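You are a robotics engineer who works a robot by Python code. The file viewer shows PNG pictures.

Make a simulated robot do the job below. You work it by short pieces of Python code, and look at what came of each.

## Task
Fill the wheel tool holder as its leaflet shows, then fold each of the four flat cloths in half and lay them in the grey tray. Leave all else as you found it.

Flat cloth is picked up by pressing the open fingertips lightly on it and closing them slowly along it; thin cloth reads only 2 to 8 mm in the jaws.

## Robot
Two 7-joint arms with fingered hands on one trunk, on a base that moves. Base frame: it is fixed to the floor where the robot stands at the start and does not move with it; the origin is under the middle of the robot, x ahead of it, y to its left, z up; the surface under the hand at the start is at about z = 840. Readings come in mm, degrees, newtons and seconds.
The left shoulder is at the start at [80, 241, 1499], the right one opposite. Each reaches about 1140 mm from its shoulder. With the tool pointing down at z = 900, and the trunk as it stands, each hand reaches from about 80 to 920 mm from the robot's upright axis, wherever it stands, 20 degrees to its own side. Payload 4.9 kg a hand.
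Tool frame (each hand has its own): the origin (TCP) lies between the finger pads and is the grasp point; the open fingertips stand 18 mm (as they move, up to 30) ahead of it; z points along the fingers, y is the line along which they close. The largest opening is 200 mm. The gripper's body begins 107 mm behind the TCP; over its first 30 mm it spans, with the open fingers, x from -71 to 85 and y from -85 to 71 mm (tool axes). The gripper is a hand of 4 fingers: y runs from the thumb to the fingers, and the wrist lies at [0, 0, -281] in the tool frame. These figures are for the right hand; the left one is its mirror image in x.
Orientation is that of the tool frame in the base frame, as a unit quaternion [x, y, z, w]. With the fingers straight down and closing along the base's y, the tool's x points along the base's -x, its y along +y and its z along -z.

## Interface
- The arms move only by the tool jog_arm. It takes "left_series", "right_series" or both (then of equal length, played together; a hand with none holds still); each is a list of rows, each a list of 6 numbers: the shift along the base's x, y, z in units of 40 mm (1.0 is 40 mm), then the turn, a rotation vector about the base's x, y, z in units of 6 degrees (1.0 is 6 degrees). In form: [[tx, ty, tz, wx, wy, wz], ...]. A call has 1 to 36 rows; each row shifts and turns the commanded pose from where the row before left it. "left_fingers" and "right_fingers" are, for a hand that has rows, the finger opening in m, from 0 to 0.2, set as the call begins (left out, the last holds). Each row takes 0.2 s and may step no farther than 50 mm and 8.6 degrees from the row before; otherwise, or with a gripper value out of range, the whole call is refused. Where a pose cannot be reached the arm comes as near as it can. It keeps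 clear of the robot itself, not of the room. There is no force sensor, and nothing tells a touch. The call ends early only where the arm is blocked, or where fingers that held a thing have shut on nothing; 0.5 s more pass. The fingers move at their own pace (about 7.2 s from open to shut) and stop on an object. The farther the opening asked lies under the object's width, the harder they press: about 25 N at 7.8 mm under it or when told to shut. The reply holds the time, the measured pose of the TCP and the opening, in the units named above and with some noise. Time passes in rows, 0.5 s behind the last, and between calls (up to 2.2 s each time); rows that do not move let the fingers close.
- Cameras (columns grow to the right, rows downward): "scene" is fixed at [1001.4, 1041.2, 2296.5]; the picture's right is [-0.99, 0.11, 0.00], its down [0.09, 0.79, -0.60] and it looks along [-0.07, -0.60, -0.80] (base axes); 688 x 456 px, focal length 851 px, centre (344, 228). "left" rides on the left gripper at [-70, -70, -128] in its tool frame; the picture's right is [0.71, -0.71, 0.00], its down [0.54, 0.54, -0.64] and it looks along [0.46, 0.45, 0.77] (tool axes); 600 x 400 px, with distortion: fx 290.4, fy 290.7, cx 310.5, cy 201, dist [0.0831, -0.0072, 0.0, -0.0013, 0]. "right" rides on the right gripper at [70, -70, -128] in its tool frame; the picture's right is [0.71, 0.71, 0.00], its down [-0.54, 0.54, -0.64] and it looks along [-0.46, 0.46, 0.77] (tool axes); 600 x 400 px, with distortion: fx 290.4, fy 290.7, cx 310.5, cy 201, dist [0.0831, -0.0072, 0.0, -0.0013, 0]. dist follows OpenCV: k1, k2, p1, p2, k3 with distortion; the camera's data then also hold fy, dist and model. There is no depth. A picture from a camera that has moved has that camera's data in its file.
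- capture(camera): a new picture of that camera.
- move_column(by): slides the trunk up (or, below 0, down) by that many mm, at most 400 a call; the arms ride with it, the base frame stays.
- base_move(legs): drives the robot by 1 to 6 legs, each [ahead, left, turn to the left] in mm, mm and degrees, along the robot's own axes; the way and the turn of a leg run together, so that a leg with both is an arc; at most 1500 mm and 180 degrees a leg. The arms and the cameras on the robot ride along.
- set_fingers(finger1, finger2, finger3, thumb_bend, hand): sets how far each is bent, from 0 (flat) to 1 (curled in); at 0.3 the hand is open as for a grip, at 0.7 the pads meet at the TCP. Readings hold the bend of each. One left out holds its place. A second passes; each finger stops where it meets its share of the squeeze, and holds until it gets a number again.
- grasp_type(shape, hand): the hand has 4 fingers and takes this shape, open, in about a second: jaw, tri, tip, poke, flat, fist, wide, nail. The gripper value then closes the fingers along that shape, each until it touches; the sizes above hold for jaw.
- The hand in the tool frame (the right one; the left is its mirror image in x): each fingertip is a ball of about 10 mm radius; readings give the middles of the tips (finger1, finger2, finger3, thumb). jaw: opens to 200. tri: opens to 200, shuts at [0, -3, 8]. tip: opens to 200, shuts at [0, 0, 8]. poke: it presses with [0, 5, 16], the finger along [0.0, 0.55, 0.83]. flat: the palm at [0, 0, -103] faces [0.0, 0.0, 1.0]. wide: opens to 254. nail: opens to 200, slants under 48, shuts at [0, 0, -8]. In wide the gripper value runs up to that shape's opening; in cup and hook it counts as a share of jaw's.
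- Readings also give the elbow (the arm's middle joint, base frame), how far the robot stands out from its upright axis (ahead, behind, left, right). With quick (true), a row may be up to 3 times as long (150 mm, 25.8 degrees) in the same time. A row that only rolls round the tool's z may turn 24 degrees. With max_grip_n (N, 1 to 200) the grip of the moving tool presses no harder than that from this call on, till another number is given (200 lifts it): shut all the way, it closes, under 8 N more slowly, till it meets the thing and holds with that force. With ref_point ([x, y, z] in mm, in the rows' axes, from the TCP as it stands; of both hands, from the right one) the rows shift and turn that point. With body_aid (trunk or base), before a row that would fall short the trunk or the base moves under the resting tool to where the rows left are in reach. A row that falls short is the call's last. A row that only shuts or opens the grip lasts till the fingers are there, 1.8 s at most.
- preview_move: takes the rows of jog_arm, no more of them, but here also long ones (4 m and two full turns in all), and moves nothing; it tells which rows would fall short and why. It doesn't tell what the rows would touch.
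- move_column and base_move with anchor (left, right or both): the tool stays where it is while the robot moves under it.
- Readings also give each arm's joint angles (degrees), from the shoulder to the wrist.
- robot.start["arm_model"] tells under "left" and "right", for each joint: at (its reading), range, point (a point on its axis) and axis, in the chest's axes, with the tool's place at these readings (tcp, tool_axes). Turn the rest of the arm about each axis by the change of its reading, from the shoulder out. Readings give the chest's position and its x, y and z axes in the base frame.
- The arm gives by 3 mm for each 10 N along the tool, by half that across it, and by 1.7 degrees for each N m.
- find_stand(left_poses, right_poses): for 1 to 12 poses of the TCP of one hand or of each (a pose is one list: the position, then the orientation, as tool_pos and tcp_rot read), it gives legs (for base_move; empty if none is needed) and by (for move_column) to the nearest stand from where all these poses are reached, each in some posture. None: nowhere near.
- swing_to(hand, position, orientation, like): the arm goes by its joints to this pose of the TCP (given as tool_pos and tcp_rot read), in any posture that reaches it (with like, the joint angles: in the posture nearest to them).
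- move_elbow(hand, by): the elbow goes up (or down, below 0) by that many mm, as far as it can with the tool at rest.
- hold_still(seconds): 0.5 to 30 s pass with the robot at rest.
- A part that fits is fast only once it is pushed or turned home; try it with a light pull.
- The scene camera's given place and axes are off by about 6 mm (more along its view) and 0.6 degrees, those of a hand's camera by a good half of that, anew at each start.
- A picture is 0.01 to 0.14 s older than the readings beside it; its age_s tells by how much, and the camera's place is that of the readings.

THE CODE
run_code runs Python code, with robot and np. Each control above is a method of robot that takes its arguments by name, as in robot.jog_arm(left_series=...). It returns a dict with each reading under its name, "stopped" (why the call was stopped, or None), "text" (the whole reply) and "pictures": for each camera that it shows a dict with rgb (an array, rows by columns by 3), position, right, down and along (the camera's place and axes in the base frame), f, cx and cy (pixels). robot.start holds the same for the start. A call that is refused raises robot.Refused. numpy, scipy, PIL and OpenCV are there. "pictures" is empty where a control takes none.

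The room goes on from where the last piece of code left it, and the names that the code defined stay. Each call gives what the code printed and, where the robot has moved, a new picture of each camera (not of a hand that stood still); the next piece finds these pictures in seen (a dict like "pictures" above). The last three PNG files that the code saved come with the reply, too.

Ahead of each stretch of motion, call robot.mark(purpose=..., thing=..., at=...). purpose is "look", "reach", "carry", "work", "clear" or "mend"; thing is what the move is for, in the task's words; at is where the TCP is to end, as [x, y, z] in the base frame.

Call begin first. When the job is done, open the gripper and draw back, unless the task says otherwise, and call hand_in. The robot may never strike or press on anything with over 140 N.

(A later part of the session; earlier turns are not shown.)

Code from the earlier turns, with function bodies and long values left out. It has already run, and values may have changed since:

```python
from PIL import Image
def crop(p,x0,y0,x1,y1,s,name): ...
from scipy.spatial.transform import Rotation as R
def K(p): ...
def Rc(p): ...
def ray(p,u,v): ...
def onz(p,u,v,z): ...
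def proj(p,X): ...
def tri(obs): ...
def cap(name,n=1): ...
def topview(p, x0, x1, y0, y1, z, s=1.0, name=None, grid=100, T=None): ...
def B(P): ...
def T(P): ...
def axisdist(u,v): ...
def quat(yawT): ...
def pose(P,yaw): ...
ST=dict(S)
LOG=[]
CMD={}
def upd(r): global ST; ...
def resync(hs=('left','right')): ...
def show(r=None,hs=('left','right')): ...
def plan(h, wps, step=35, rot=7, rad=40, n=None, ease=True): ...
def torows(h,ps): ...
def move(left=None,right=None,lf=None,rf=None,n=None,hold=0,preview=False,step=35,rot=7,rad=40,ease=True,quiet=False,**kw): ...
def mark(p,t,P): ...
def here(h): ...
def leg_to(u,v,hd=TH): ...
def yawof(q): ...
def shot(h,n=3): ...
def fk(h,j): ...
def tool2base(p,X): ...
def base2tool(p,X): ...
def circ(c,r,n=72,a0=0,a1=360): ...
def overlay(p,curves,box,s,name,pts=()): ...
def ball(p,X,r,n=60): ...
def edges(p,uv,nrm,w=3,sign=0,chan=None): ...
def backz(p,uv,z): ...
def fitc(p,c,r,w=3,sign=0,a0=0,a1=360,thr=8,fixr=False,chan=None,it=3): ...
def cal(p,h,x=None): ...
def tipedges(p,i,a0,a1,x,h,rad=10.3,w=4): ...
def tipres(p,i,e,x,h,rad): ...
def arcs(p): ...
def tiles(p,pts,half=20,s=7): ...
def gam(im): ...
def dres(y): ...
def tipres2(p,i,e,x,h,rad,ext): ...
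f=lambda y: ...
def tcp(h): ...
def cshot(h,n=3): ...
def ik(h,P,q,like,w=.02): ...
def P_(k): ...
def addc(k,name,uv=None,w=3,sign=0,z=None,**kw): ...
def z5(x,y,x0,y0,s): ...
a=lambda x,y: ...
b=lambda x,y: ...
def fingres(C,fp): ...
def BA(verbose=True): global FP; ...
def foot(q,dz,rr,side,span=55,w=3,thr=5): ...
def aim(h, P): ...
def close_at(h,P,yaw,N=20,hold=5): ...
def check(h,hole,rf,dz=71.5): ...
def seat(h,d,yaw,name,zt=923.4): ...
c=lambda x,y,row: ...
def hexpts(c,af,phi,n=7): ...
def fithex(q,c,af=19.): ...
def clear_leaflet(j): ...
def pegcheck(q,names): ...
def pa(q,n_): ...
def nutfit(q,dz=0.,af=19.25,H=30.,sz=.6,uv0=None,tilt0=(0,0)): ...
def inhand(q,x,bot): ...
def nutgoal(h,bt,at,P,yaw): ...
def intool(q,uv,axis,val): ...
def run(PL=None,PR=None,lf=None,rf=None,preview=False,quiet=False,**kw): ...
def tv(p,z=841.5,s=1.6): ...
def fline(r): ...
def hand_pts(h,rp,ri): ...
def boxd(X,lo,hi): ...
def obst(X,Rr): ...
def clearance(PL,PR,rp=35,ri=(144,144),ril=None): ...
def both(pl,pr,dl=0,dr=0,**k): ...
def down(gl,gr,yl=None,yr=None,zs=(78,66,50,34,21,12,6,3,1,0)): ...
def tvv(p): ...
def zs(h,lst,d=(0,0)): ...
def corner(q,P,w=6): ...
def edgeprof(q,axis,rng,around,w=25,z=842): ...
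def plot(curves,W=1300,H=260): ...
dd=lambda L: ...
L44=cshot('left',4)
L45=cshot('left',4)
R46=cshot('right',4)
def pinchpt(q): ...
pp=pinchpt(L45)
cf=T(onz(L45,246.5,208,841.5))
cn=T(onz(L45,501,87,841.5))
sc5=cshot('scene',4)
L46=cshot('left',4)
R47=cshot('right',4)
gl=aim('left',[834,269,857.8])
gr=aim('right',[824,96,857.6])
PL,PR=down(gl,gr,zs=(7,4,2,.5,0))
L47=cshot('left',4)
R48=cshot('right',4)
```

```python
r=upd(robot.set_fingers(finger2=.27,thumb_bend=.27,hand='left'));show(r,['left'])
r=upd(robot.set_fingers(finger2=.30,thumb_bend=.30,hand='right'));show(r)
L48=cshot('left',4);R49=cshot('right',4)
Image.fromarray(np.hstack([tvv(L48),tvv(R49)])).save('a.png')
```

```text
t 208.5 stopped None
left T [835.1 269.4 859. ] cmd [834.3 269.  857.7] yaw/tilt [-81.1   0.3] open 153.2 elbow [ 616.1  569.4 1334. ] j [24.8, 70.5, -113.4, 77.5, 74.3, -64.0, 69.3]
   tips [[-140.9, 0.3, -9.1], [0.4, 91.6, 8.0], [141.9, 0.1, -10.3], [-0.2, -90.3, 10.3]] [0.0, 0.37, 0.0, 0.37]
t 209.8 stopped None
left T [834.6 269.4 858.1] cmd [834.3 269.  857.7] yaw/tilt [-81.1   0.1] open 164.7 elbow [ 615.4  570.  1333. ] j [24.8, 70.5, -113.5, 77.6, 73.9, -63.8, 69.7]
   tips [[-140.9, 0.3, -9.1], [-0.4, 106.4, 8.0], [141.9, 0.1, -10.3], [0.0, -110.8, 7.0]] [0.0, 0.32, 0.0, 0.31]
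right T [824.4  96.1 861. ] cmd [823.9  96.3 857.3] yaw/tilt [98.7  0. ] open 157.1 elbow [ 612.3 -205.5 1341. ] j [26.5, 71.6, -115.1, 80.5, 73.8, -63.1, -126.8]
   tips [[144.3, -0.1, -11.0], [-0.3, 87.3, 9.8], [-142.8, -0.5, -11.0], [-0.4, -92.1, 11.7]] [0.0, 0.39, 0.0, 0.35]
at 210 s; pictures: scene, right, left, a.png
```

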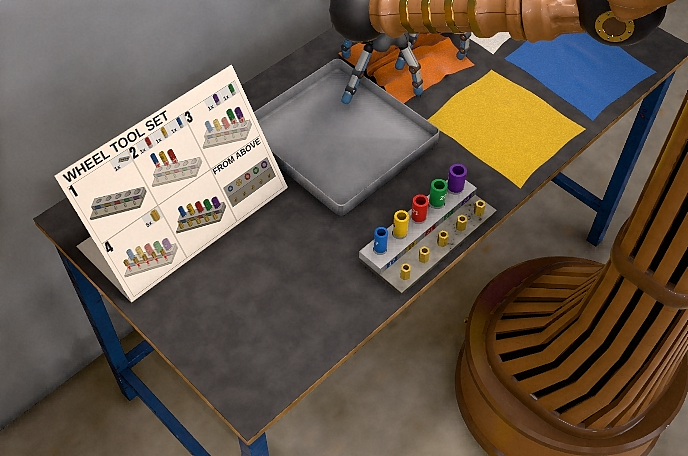

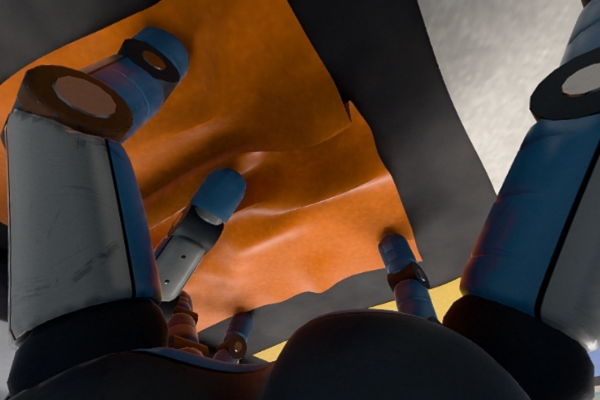

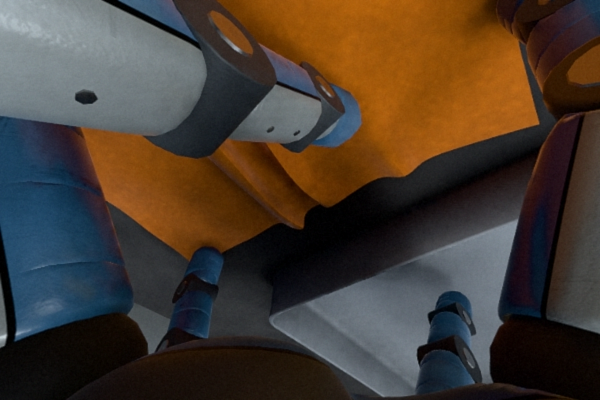

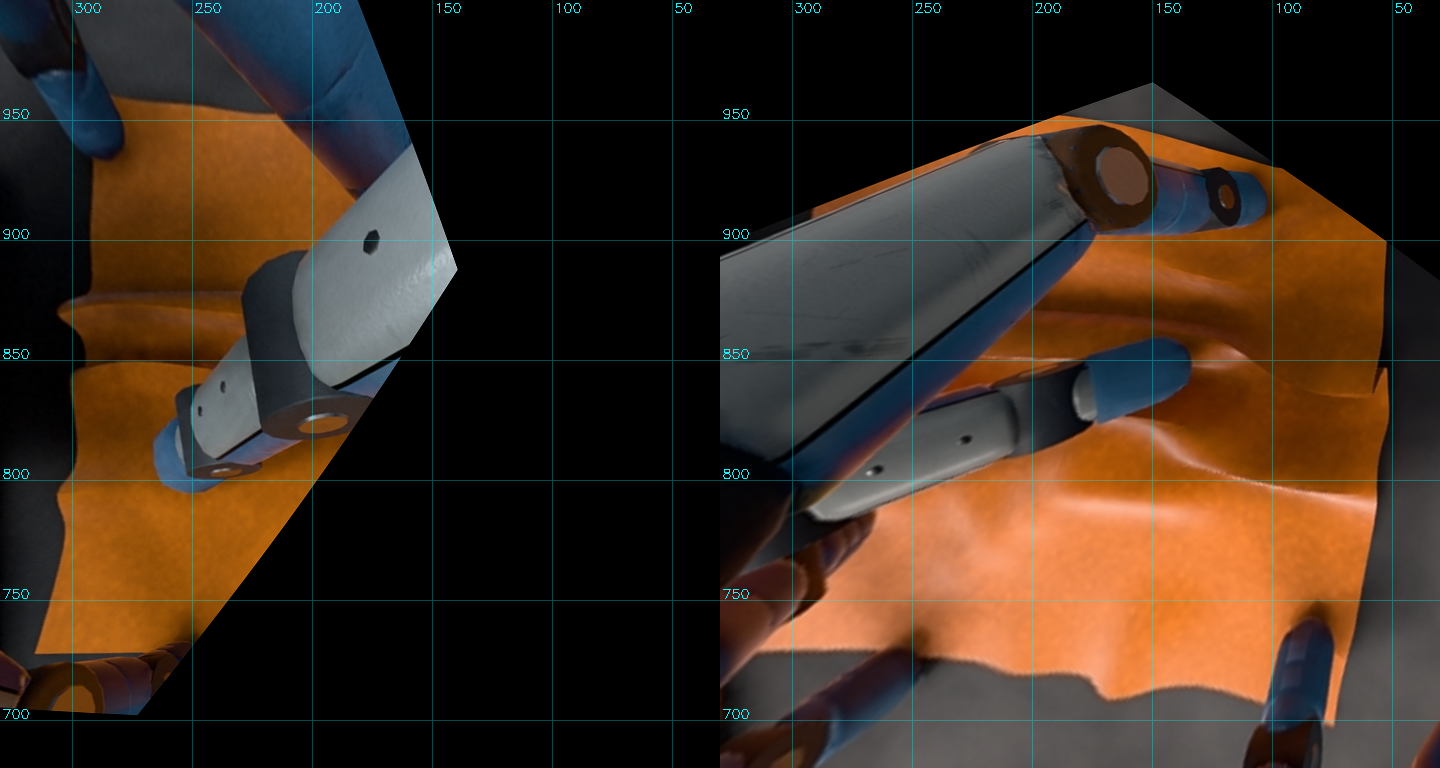

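```python
mark('mend','orange cloth',[898,268,880])
r=run(zs('left',[5,14,24,30]),zs('right',[5,14,24,30]),quiet=True)
gl=aim('left',[898,266,878]);gr=aim('right',[888,84,878])
PL,PR=both([(gl+[0,0,10],-70)],[(gr+[0,0,10],110)],step=6,rot=1.5);print(len(PL));clearance(PL,PR,rp=100);clearance(PL[-1:],PR[-1:],rp=22)
PL+=[PL[-1]]*8;PR+=[PR[-1]]*8
r=run(PL,PR,lf=26,rf=26)
L49=cshot('left',4);R50=cshot('right',4)
def tvv(p): return topview(p,680,1040,20,320,841.5,2.4,None,T=B,grid=50)
Image.fromarray(np.hstack([tvv(L49),tvv(R50)])).save('a.png')
```

```text
13
{'l_tray': (36, 1), 'hands': (8, 11)}
{'l_tray': (43, 0), 'hands': (8, 0)}
t 215.5 stopped None
left T [900.  266.4 886.8] cmd [898.5 265.7 888. ] yaw/tilt [-70.2   0.2] open 25.5 elbow [ 628.7  536.7 1341. ] j [20.2, 71.1, -107.5, 66.6, 78.4, -67.0, 71.6]
   tips [[-145.9, 0.6, -13.2], [0.3, 22.0, 8.1], [146.2, -1.0, -14.2], [0.1, -23.1, 8.0]] [0.0, 0.65, 0.0, 0.65]
right T [888.6  83.9 887.9] cmd [888.1  83.7 887.8] yaw/tilt [109.9   0.1] open 25.1 elbow [ 624.2 -186.9 1354. ] j [23.7, 73.3, -111.3, 71.1, 79.6, -64.6, -147.0]
   tips [[145.1, -0.6, -13.5], [-0.6, 23.7, 8.5], [-144.3, 0.6, -11.8], [-0.1, -23.8, 8.3]] [0.0, 0.65, 0.0, 0.65]
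at 216 s; pictures: scene, right, left, a.png
```

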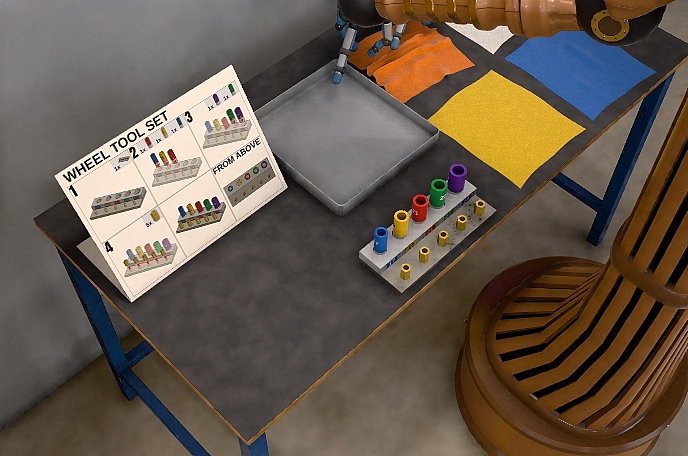

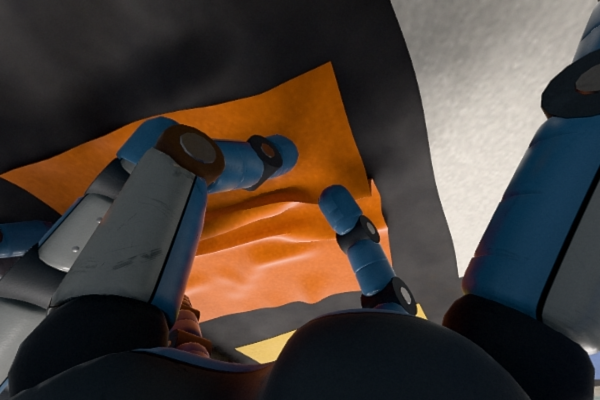

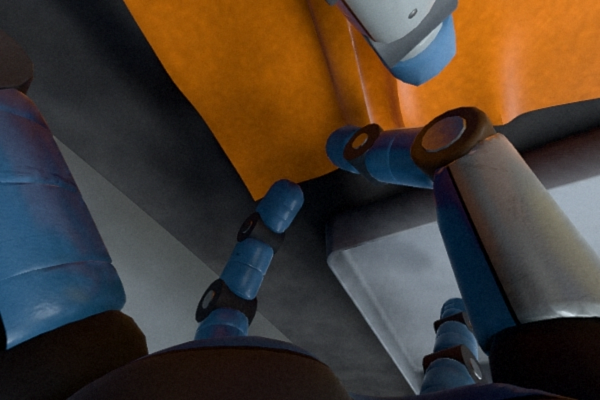

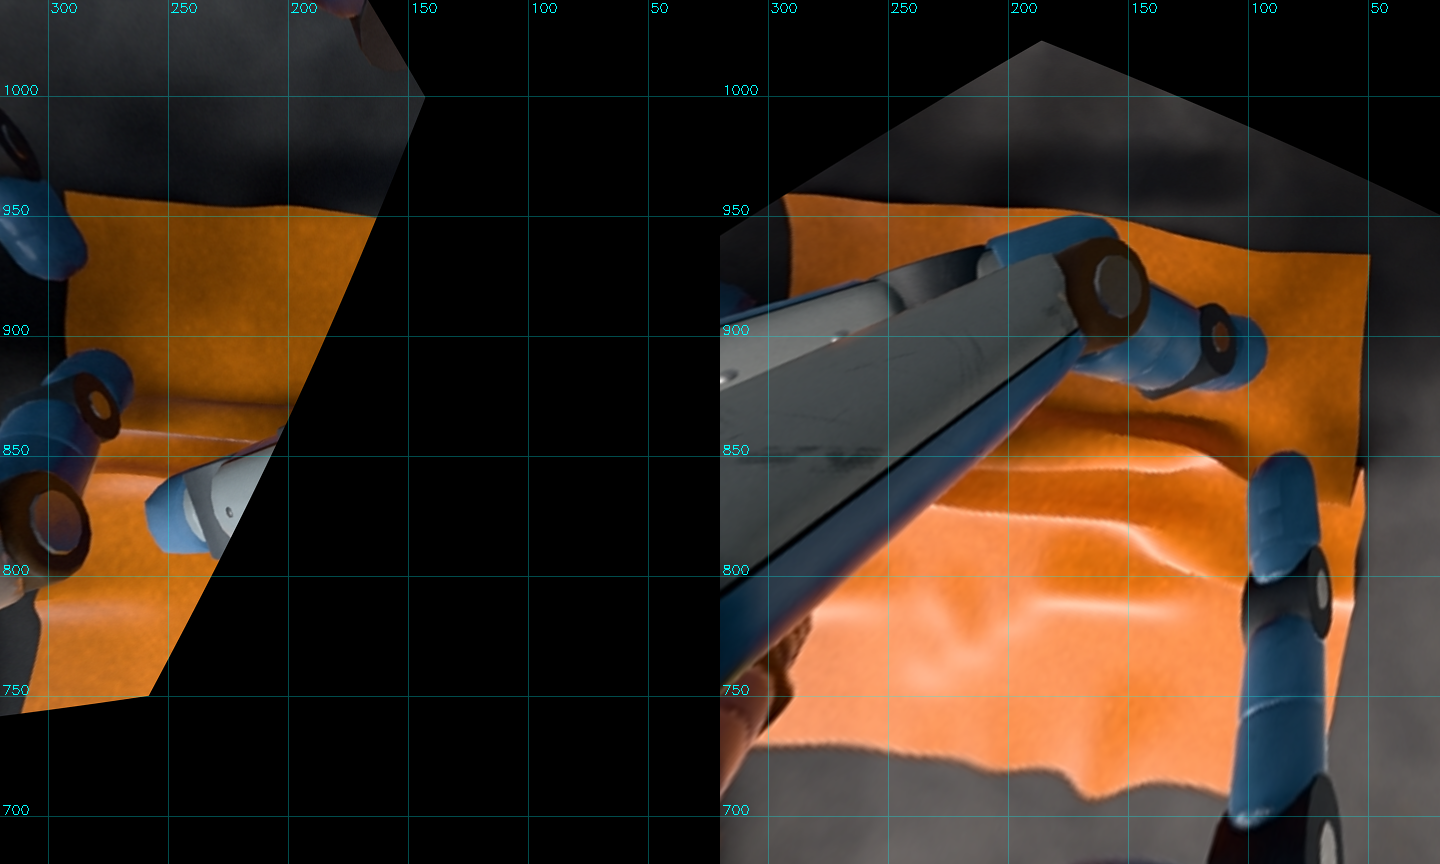

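```python
import inspect
qs=cshot('scene',4);ql=cshot('left',3);qr=cshot('right',3)
a=topview(qs,330,1060,-280,720,841.5,1.2,None,T=B,grid=100)
Image.fromarray(a).save('s.png')
Image.fromarray(np.hstack([gam(ql['rgb']),gam(qr['rgb'])])).save('h.png')
Image.fromarray(np.hstack([gam(tvv(ql)),gam(tvv(qr))])).save('t.png')
show()
```

```text
left T [900.  266.4 886.8] cmd [898.5 265.7 888. ] yaw/tilt [-70.2   0.2] open 25.5 elbow [ 628.7  536.7 1341. ] j [20.2, 71.1, -107.5, 66.6, 78.4, -67.0, 71.6]
   tips [[-145.9, 0.6, -13.2], [0.3, 22.0, 8.1], [146.2, -1.0, -14.2], [0.1, -23.1, 8.0]] [0.0, 0.65, 0.0, 0.65]
right T [888.6  83.9 887.9] cmd [888.1  83.7 887.8] yaw/tilt [109.9   0.1] open 25.1 elbow [ 624.2 -186.9 1354. ] j [23.7, 73.3, -111.3, 71.1, 79.6, -64.6, -147.0]
   tips [[145.1, -0.6, -13.5], [-0.6, 23.7, 8.5], [-144.3, 0.6, -11.8], [-0.1, -23.8, 8.3]] [0.0, 0.65, 0.0, 0.65]
at 216 s; pictures: s.png, h.png, t.png
```

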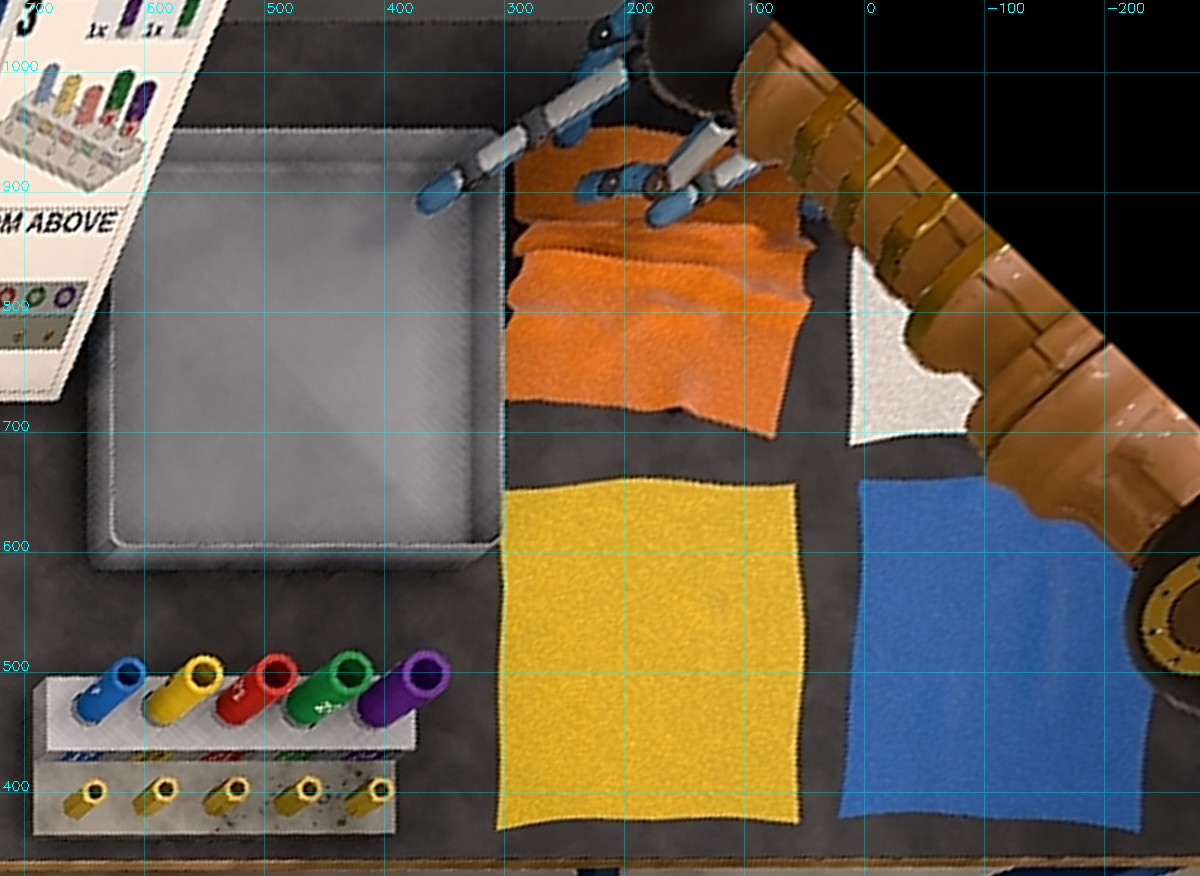

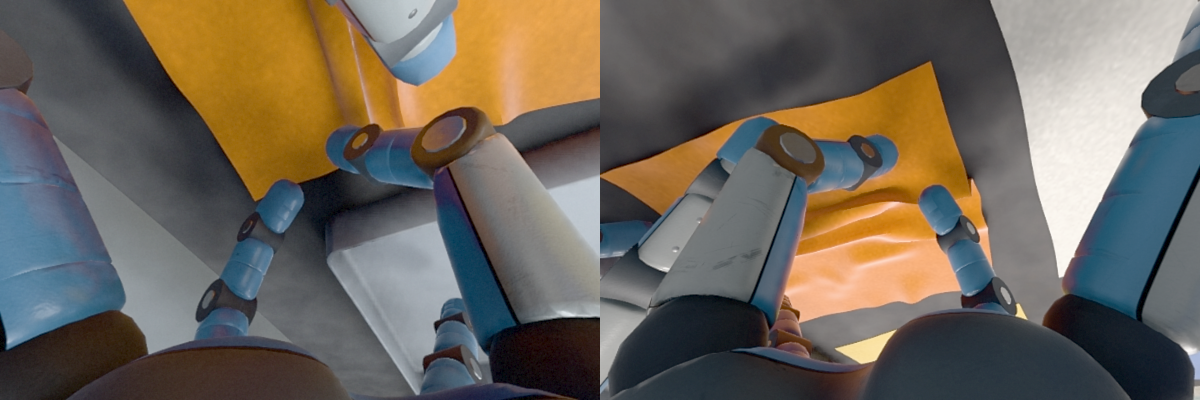

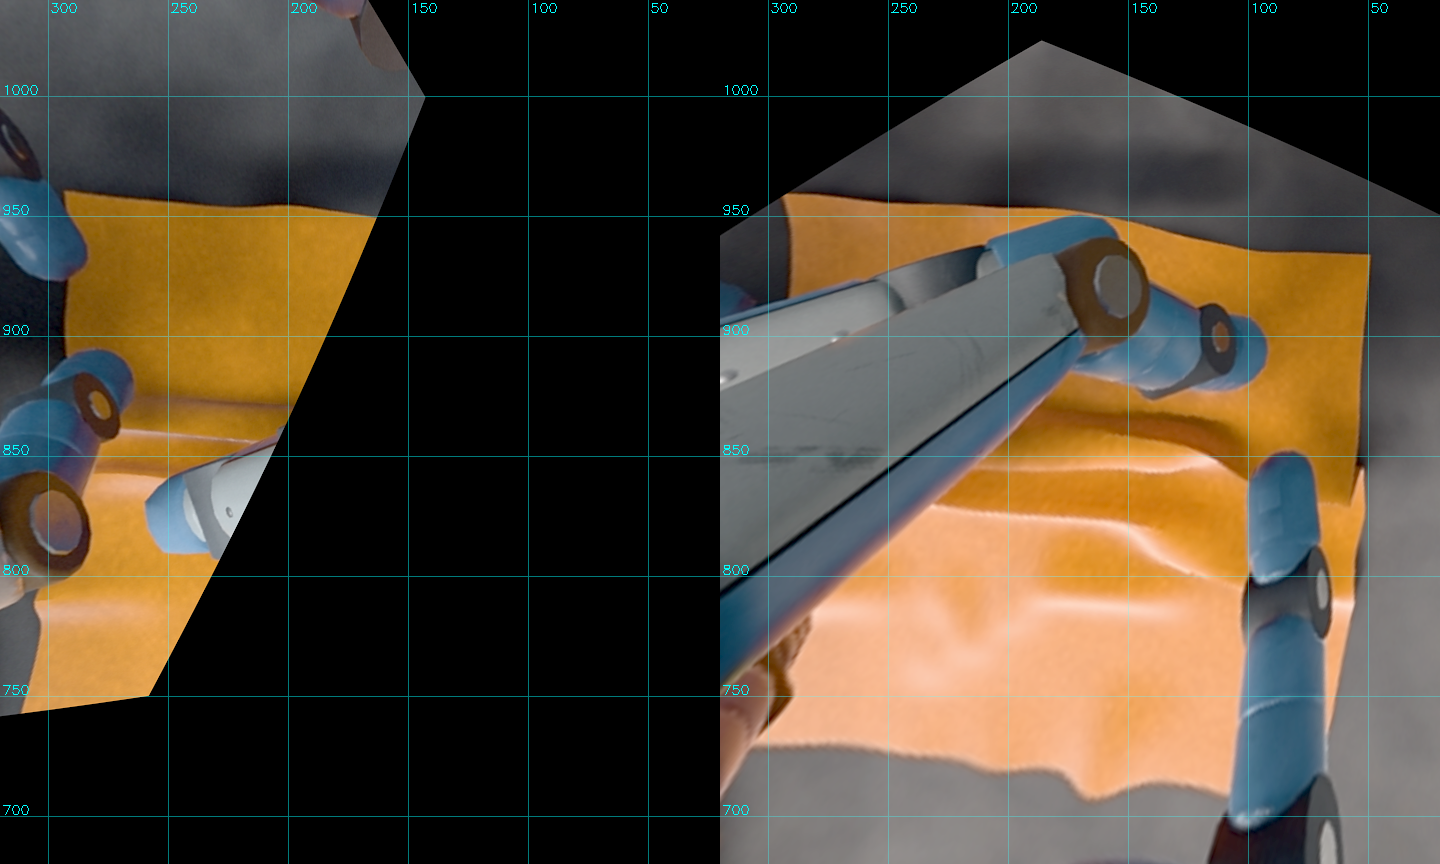

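```python
mark('mend','orange cloth',[946,266,858])
r=upd(robot.set_fingers(finger1=0,finger3=0,finger2=.65,thumb_bend=.65,hand='left'))
r=upd(robot.set_fingers(finger1=0,finger3=0,finger2=.65,thumb_bend=.65,hand='right'))
show(r)
gl=aim('left',[899,266,857.5]);gr=aim('right',[888,84,857.5]);print(gl,gr)
PL,PR=down(gl,gr,zs=(22,13,7,3,1,0))
clearance(PL,PR,rp=23)
PL2=[(B(gl+[d,0,0]),PL[-1][1]) for d in (0,20,47)];PR2=[(B(gr+[d,0,0]),PR[-1][1]) for d in (0,28,68)]
clearance(PL2,PR2,rp=23)
run(PL+PL2,PR+PR2,preview=True)
for c,p in LOG[-40:]:
    if c=='left': print(np.round(p['tips'][[1,3]],1).tolist(), np.round(T(p['tp']),1))
```

```text
t 217.3 stopped None
left T [900.  266.4 886.8] cmd [898.5 265.7 888. ] yaw/tilt [-70.2   0.2] open 128.8 elbow [ 628.7  536.7 1341. ] j [20.2, 71.1, -107.5, 66.6, 78.4, -67.0, 71.6]
   tips [[-140.9, 0.3, -11.3], [0.3, 22.0, 8.1], [149.8, -0.3, -17.4], [0.1, -23.1, 8.0]] [0.0, 0.65, 0.0, 0.65]
right T [888.6  83.9 887.9] cmd [888.1  83.7 887.8] yaw/tilt [109.9   0.1] open 129.3 elbow [ 624.2 -186.9 1354. ] j [23.7, 73.3, -111.3, 71.1, 79.6, -64.6, -147.0]
   tips [[141.7, 0.1, -10.9], [-0.6, 23.7, 8.5], [-143.7, 0.2, -12.3], [-0.1, -23.8, 8.3]] [0.0, 0.65, 0.0, 0.65]
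[898.8 265.7 858.5] [887.3  83.9 857.6]
{'l_tray': (33, 5), 'hands': (8, 0)}
{'l_tray': (7, 2), 'hands': (8, 2)}
every row is in reach
left fingertips at the last pose, as now bent (base frame): [[718.0, -702.0, 869.0], [811.0, -594.0, 850.0], [872.0, -455.0, 875.0], [773.0, -570.0, 850.0]]
right fingertips at the last pose, as now bent (base frame): [[580.0, -821.0, 869.0], [635.0, -689.0, 850.0], [731.0, -579.0, 870.0], [674.0, -713.0, 850.0]]
at 217 s; pictures: scene, right, left
```

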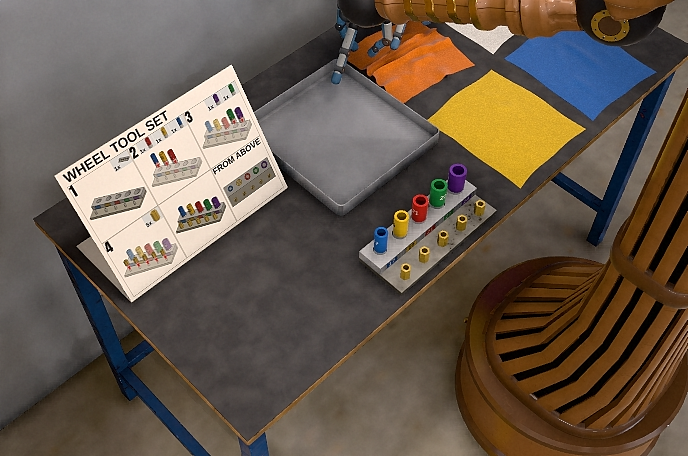

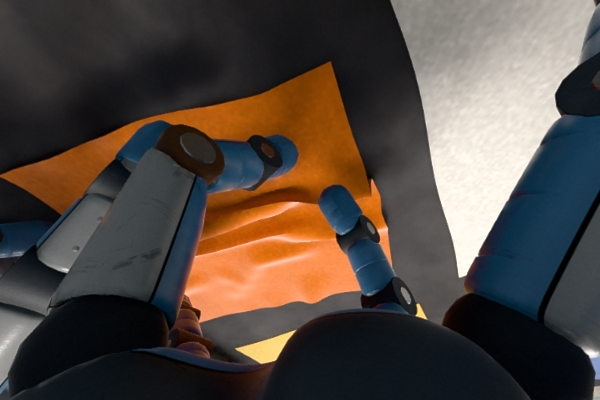

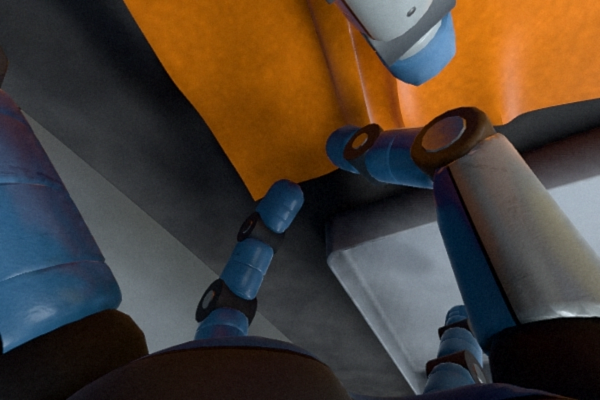

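```python
PL,PR=down(gl,gr,zs=(22,13,7,3,1,0))
f=[.06,.16,.27,.38,.48,.55]
PL+=[(B(gl+[46*a,0,0]),PL[-1][1]) for a in f];PR+=[(B(gr+[56*a,0,0]),PR[-1][1]) for a in f]
r=run(PL,PR)
def look(n=2):
    global qs,ql,qr
    qs=cshot('scene',n);ql=cshot('left',n);qr=cshot('right',n)
    Image.fromarray(topview(qs,660,1050,-20,380,841.5,2.2,None,T=B,grid=50)).save('s.png')
    Image.fromarray(np.hstack([gam(ql['rgb']),gam(qr['rgb'])])).save('h.png')
    Image.fromarray(np.hstack([gam(tvv(ql)),gam(tvv(qr))])).save('t.png')
look()
```

```text
t 220.0 stopped None
left T [924.5 265.4 860.1] cmd [924.1 265.7 858.5] yaw/tilt [-70.3   0.6] open 129.3 elbow [ 630.4  499.9 1324. ] j [15.4, 68.6, -106.0, 55.1, 80.7, -65.4, 64.6]
   tips [[-140.9, 0.3, -11.3], [0.3, 22.0, 8.1], [149.8, -0.3, -17.4], [-0.2, -24.3, 9.5]] [0.0, 0.65, 0.0, 0.65]
right T [918.2  84.  858.6] cmd [918.1  83.9 857.6] yaw/tilt [109.9   0.3] open 127.7 elbow [ 627.6 -150.2 1334. ] j [18.8, 70.3, -109.9, 59.2, 81.9, -63.1, -154.2]
   tips [[139.8, 0.3, -9.8], [1.4, 19.4, 7.3], [-143.7, 0.2, -12.3], [0.3, -20.3, 7.1]] [0.0, 0.67, 0.0, 0.65]
at 220 s; pictures: scene, right, left, s.png, h.png, t.png
```

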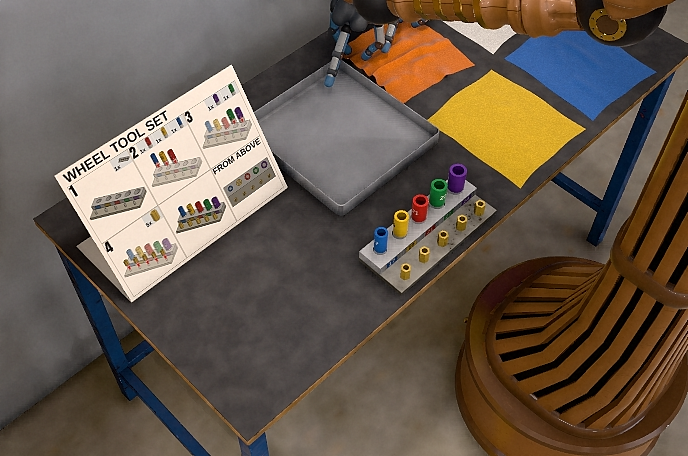

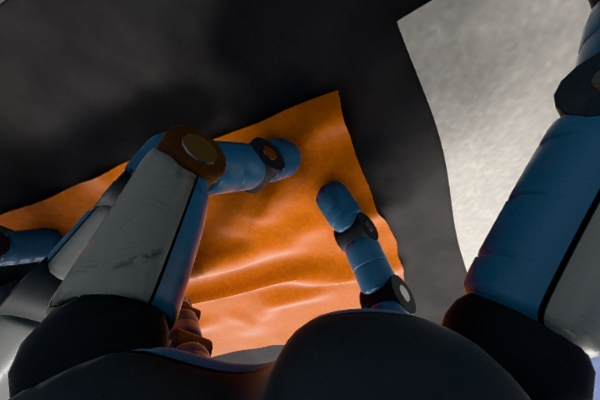

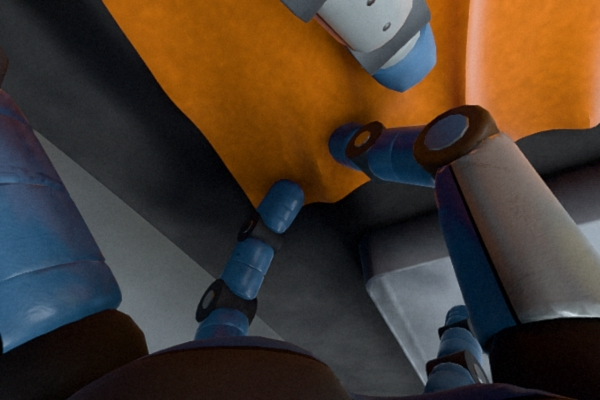

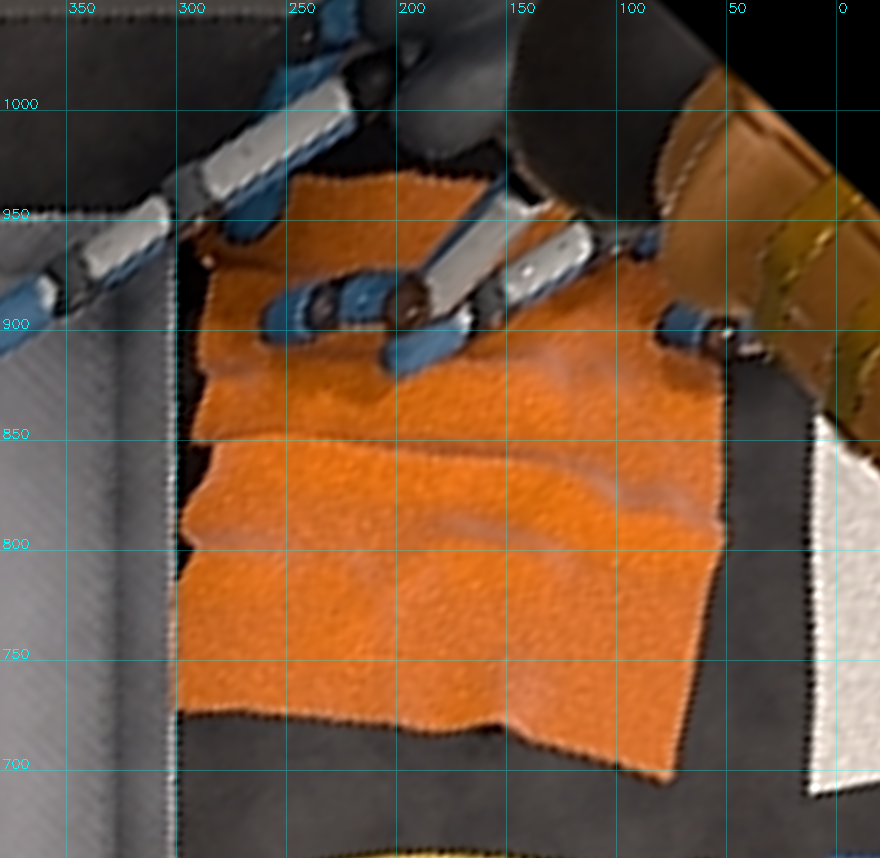

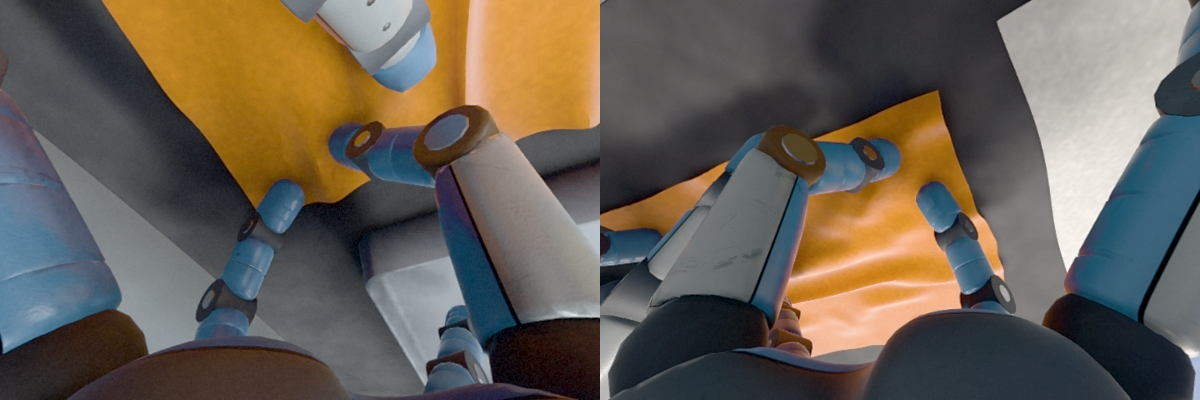

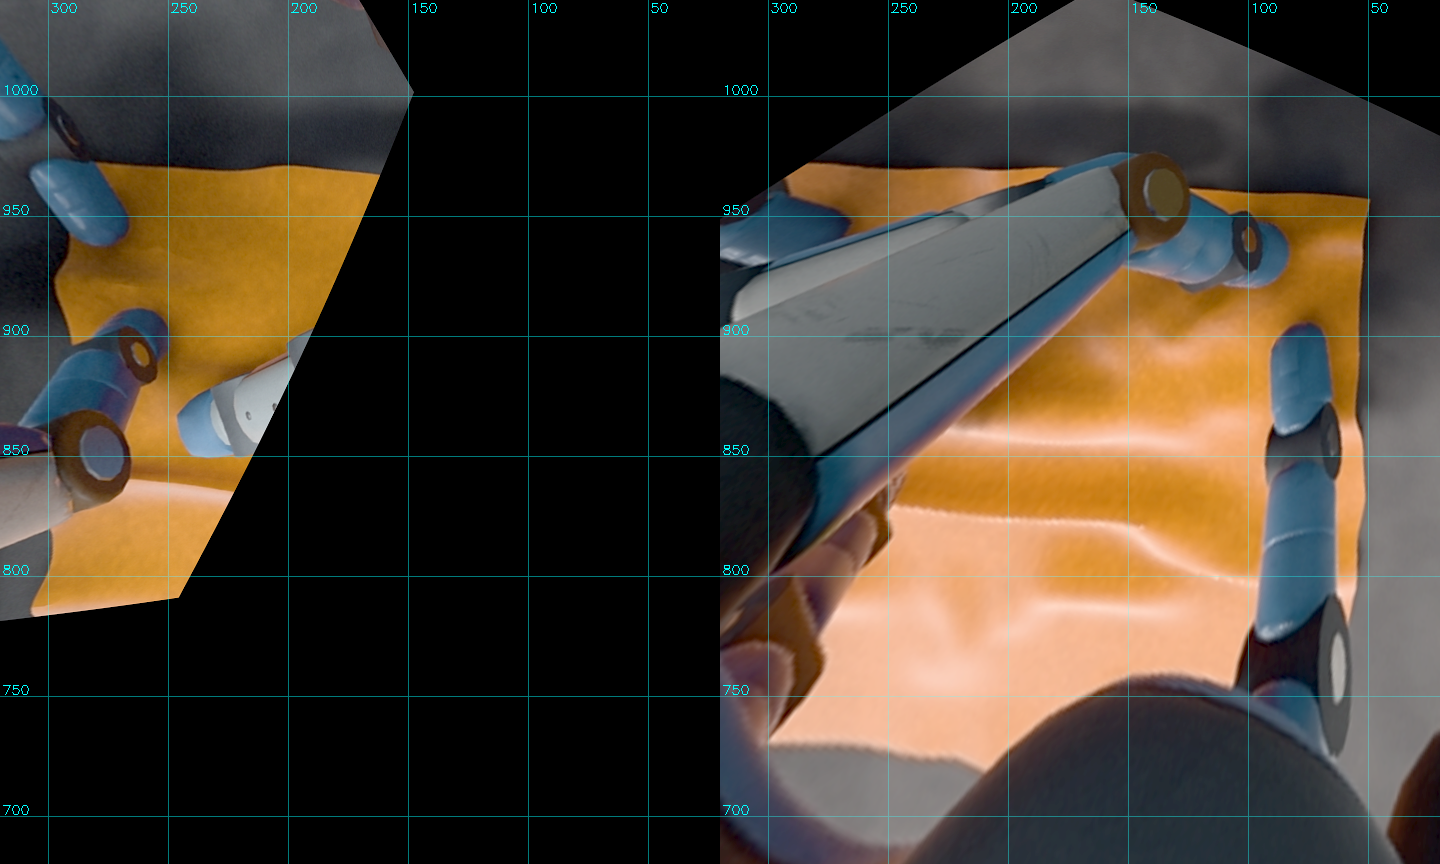

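```python
p0=here('right');q0=CMD['right'][1]
PR=[(B(p0+[d,0,0]),q0) for d in (3,7,12,17,22,26,29)]
PL=[CMD['left']]*len(PR)
clearance(PL,PR,rp=23)
r=run(None,PR)
look()
```

```text
{'l_tray': (26, 0), 'hands': (7, 1)}
t 221.8 stopped None
right T [946.7  84.5 858.7] cmd [947.1  83.9 857.6] yaw/tilt [109.9   0.2] open 127.7 elbow [ 631.1 -121.3 1328. ] j [15.0, 69.3, -107.1, 50.3, 83.8, -63.7, -160.1]
   tips [[139.8, 0.3, -9.8], [1.4, 19.4, 7.3], [-143.7, 0.2, -12.3], [0.0, -21.0, 7.4]] [0.0, 0.67, 0.0, 0.65]
at 222 s; pictures: scene, right, s.png, h.png, t.png
```

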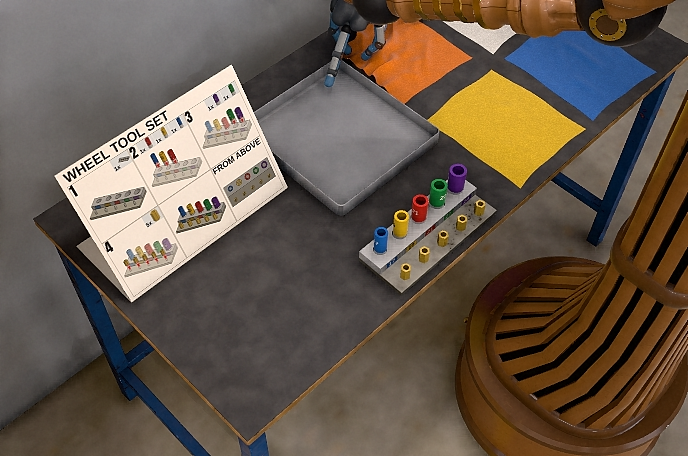

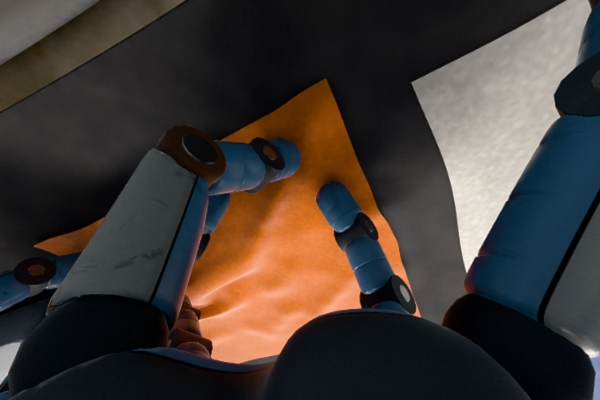

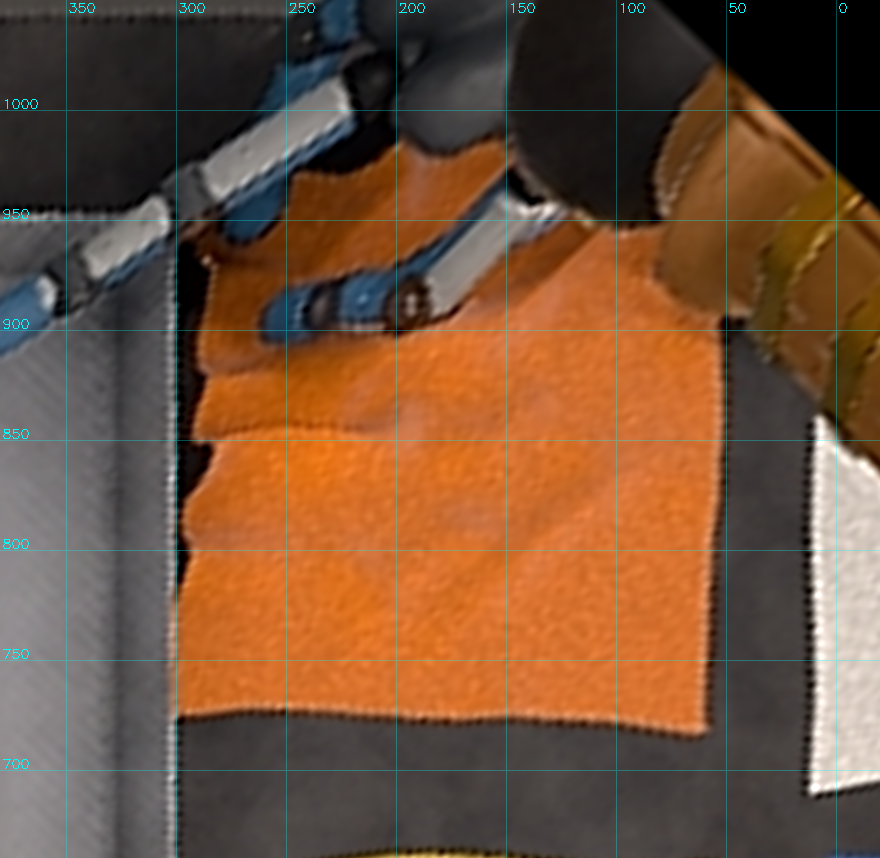

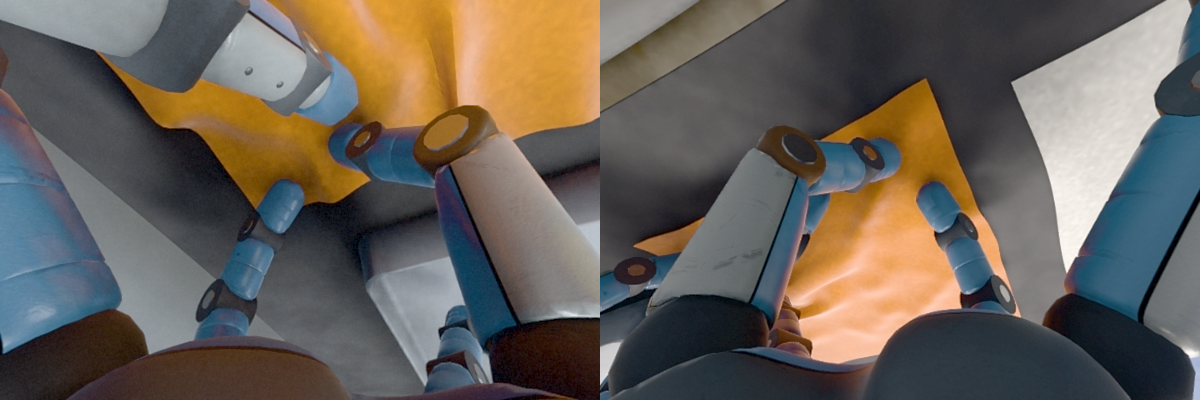

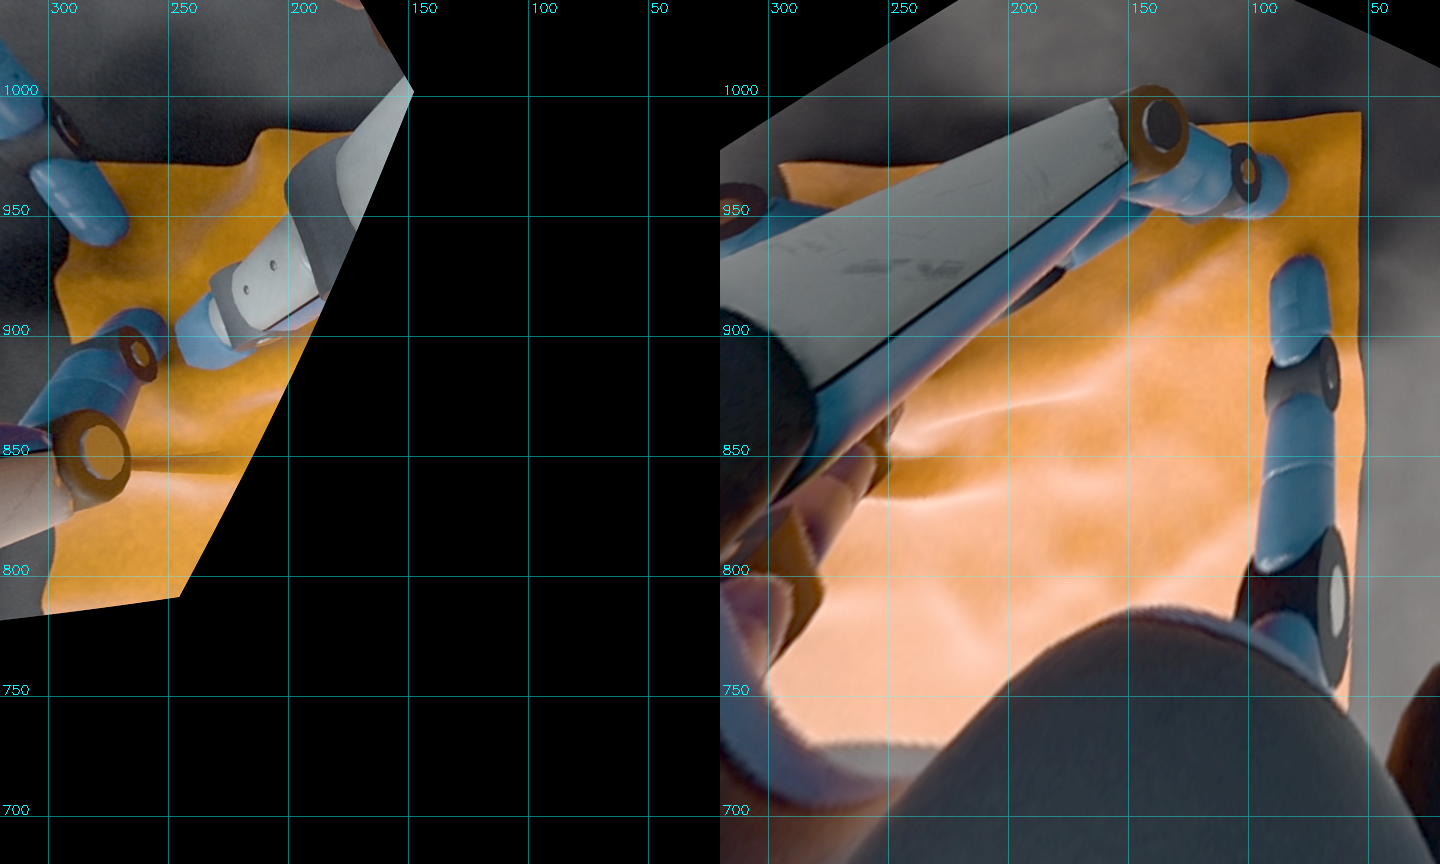

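```python
gl=aim('left',[848,272,857.7]);gr=aim('right',[855,79,857.7]);print(gl,gr)
for d in (10,12,14,16,20):
    PL,PR=both([(here('left')+[-2,0,28],None),(gl+[0,0,34],-90+d),(gl+[0,0,8],None)],[(here('right')+[-4,0,28],None),(gr+[0,0,34],90+d),(gr+[0,0,8],None)],step=22,rad=18)
    print(d,len(PL));clearance(PL,PR,rp=45);clearance(PL[-1:],PR[-1:],rp=45)
run(PL,PR,preview=True)
```

```text
[848.8 272.8 855.8] [855.3  78.5 856.7]
10 9
{'l_tray': (29, 0), 'hands': (3, 6)}
{'l_tray': (34, 0), 'hands': (4, 0)}
12 9
{'l_tray': (29, 0), 'hands': (10, 6)}
{'l_tray': (32, 0), 'hands': (11, 0)}
14 9
{'l_tray': (29, 0), 'hands': (15, 1)}
{'l_tray': (29, 0), 'hands': (17, 0)}
16 9
{'l_tray': (27, 8), 'hands': (15, 1)}
{'l_tray': (27, 0), 'hands': (24, 0)}
20 9
{'l_tray': (23, 8), 'hands': (14, 2)}
{'l_tray': (23, 0), 'hands': (18, 0)}
every row is in reach
left fingertips at the last pose, as now bent (base frame): [[664.0, -621.0, 874.0], [757.0, -513.0, 855.0], [818.0, -374.0, 880.0], [718.0, -489.0, 854.0]]
right fingertips at the last pose, as now bent (base frame): [[515.0, -744.0, 876.0], [572.0, -616.0, 858.0], [665.0, -503.0, 877.0], [606.0, -637.0, 858.0]]
at 222 s; pictures: scene
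```

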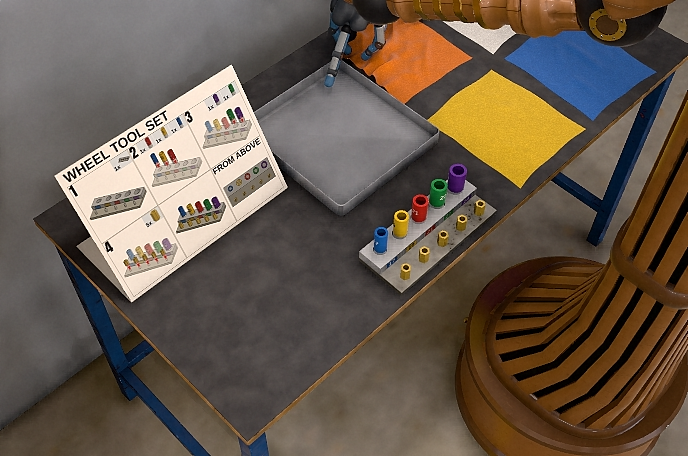

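```python
gl=np.array([848.,272,858.6]);gr=np.array([855.,78.5,857.4])
mark('reach','orange cloth',[848,272,858])
PL,PR=both([(here('left')+[-2,0,28],None),(gl+[0,0,34],-77),(gl+[0,0,8],None)],[(here('right')+[-4,0,28],None),(gr+[0,0,34],103),(gr+[0,0,8],None)],step=18,rad=18)
PL=zs('left',[3,7])+PL[1:];PR=zs('right',[3,7])+PR[1:]
PL+=[(B(gl+[0,0,6]),PL[-1][1])];PR+=[(B(gr+[0,0,6]),PR[-1][1])]
print(np.round([T(p[0]) for p in PL]))
r=run(PL,PR,lf=48,rf=68)
look()
def tipsT(h):
    q=R.from_quat(ST[h+'_tcp_rot']);return np.round(T(q.apply(np.array(ST[h+'_fingertips']))+ST[h+'_tool_pos']),1)
print(tipsT('left'),tipsT('right'))
```

```text
[[924. 266. 861.]
 [924. 266. 865.]
 [923. 266. 874.]
 [916. 266. 885.]
 [902. 267. 888.]
 [886. 269. 889.]
 [870. 270. 891.]
 [855. 271. 891.]
 [848. 272. 882.]
 [848. 272. 872.]
 [848. 272. 867.]
 [848. 272. 865.]]
t 224.6 stopped None
left T [849.1 272.5 864.5] cmd [848.  272.  864.6] yaw/tilt [-76.8   0.3] open 49.0 elbow [ 617.3  565.9 1335. ] j [24.3, 70.5, -112.1, 75.7, 74.6, -64.9, 72.0]
   tips [[-145.6, 0.0, -13.5], [0.7, 32.8, 8.2], [145.5, 0.0, -14.1], [0.3, -33.8, 8.7]] [0.0, 0.61, 0.0, 0.6]
right T [854.8  78.2 863.9] cmd [855.   78.5 863.4] yaw/tilt [103.2   0.1] open 67.9 elbow [ 614.7 -202.4 1345. ] j [25.9, 72.1, -114.3, 75.6, 76.8, -62.9, -136.6]
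   tips [[142.5, -0.3, -11.3], [0.3, 43.4, 8.2], [-143.7, 0.2, -12.3], [0.4, -43.8, 7.7]] [0.0, 0.56, 0.0, 0.57]
[[882.3 130.7 877.2]
 [880.8 280.7 856.2]
 [815.9 414.1 879.4]
 [816.1 265.2 855.9]] [[887.7 -60.5 875.1]
 [812.6  68.  855.8]
 [821.9 218.  876.3]
 [897.6  87.8 856.1]]
at 225 s; pictures: scene, right, left, s.png, h.png, t.png
```

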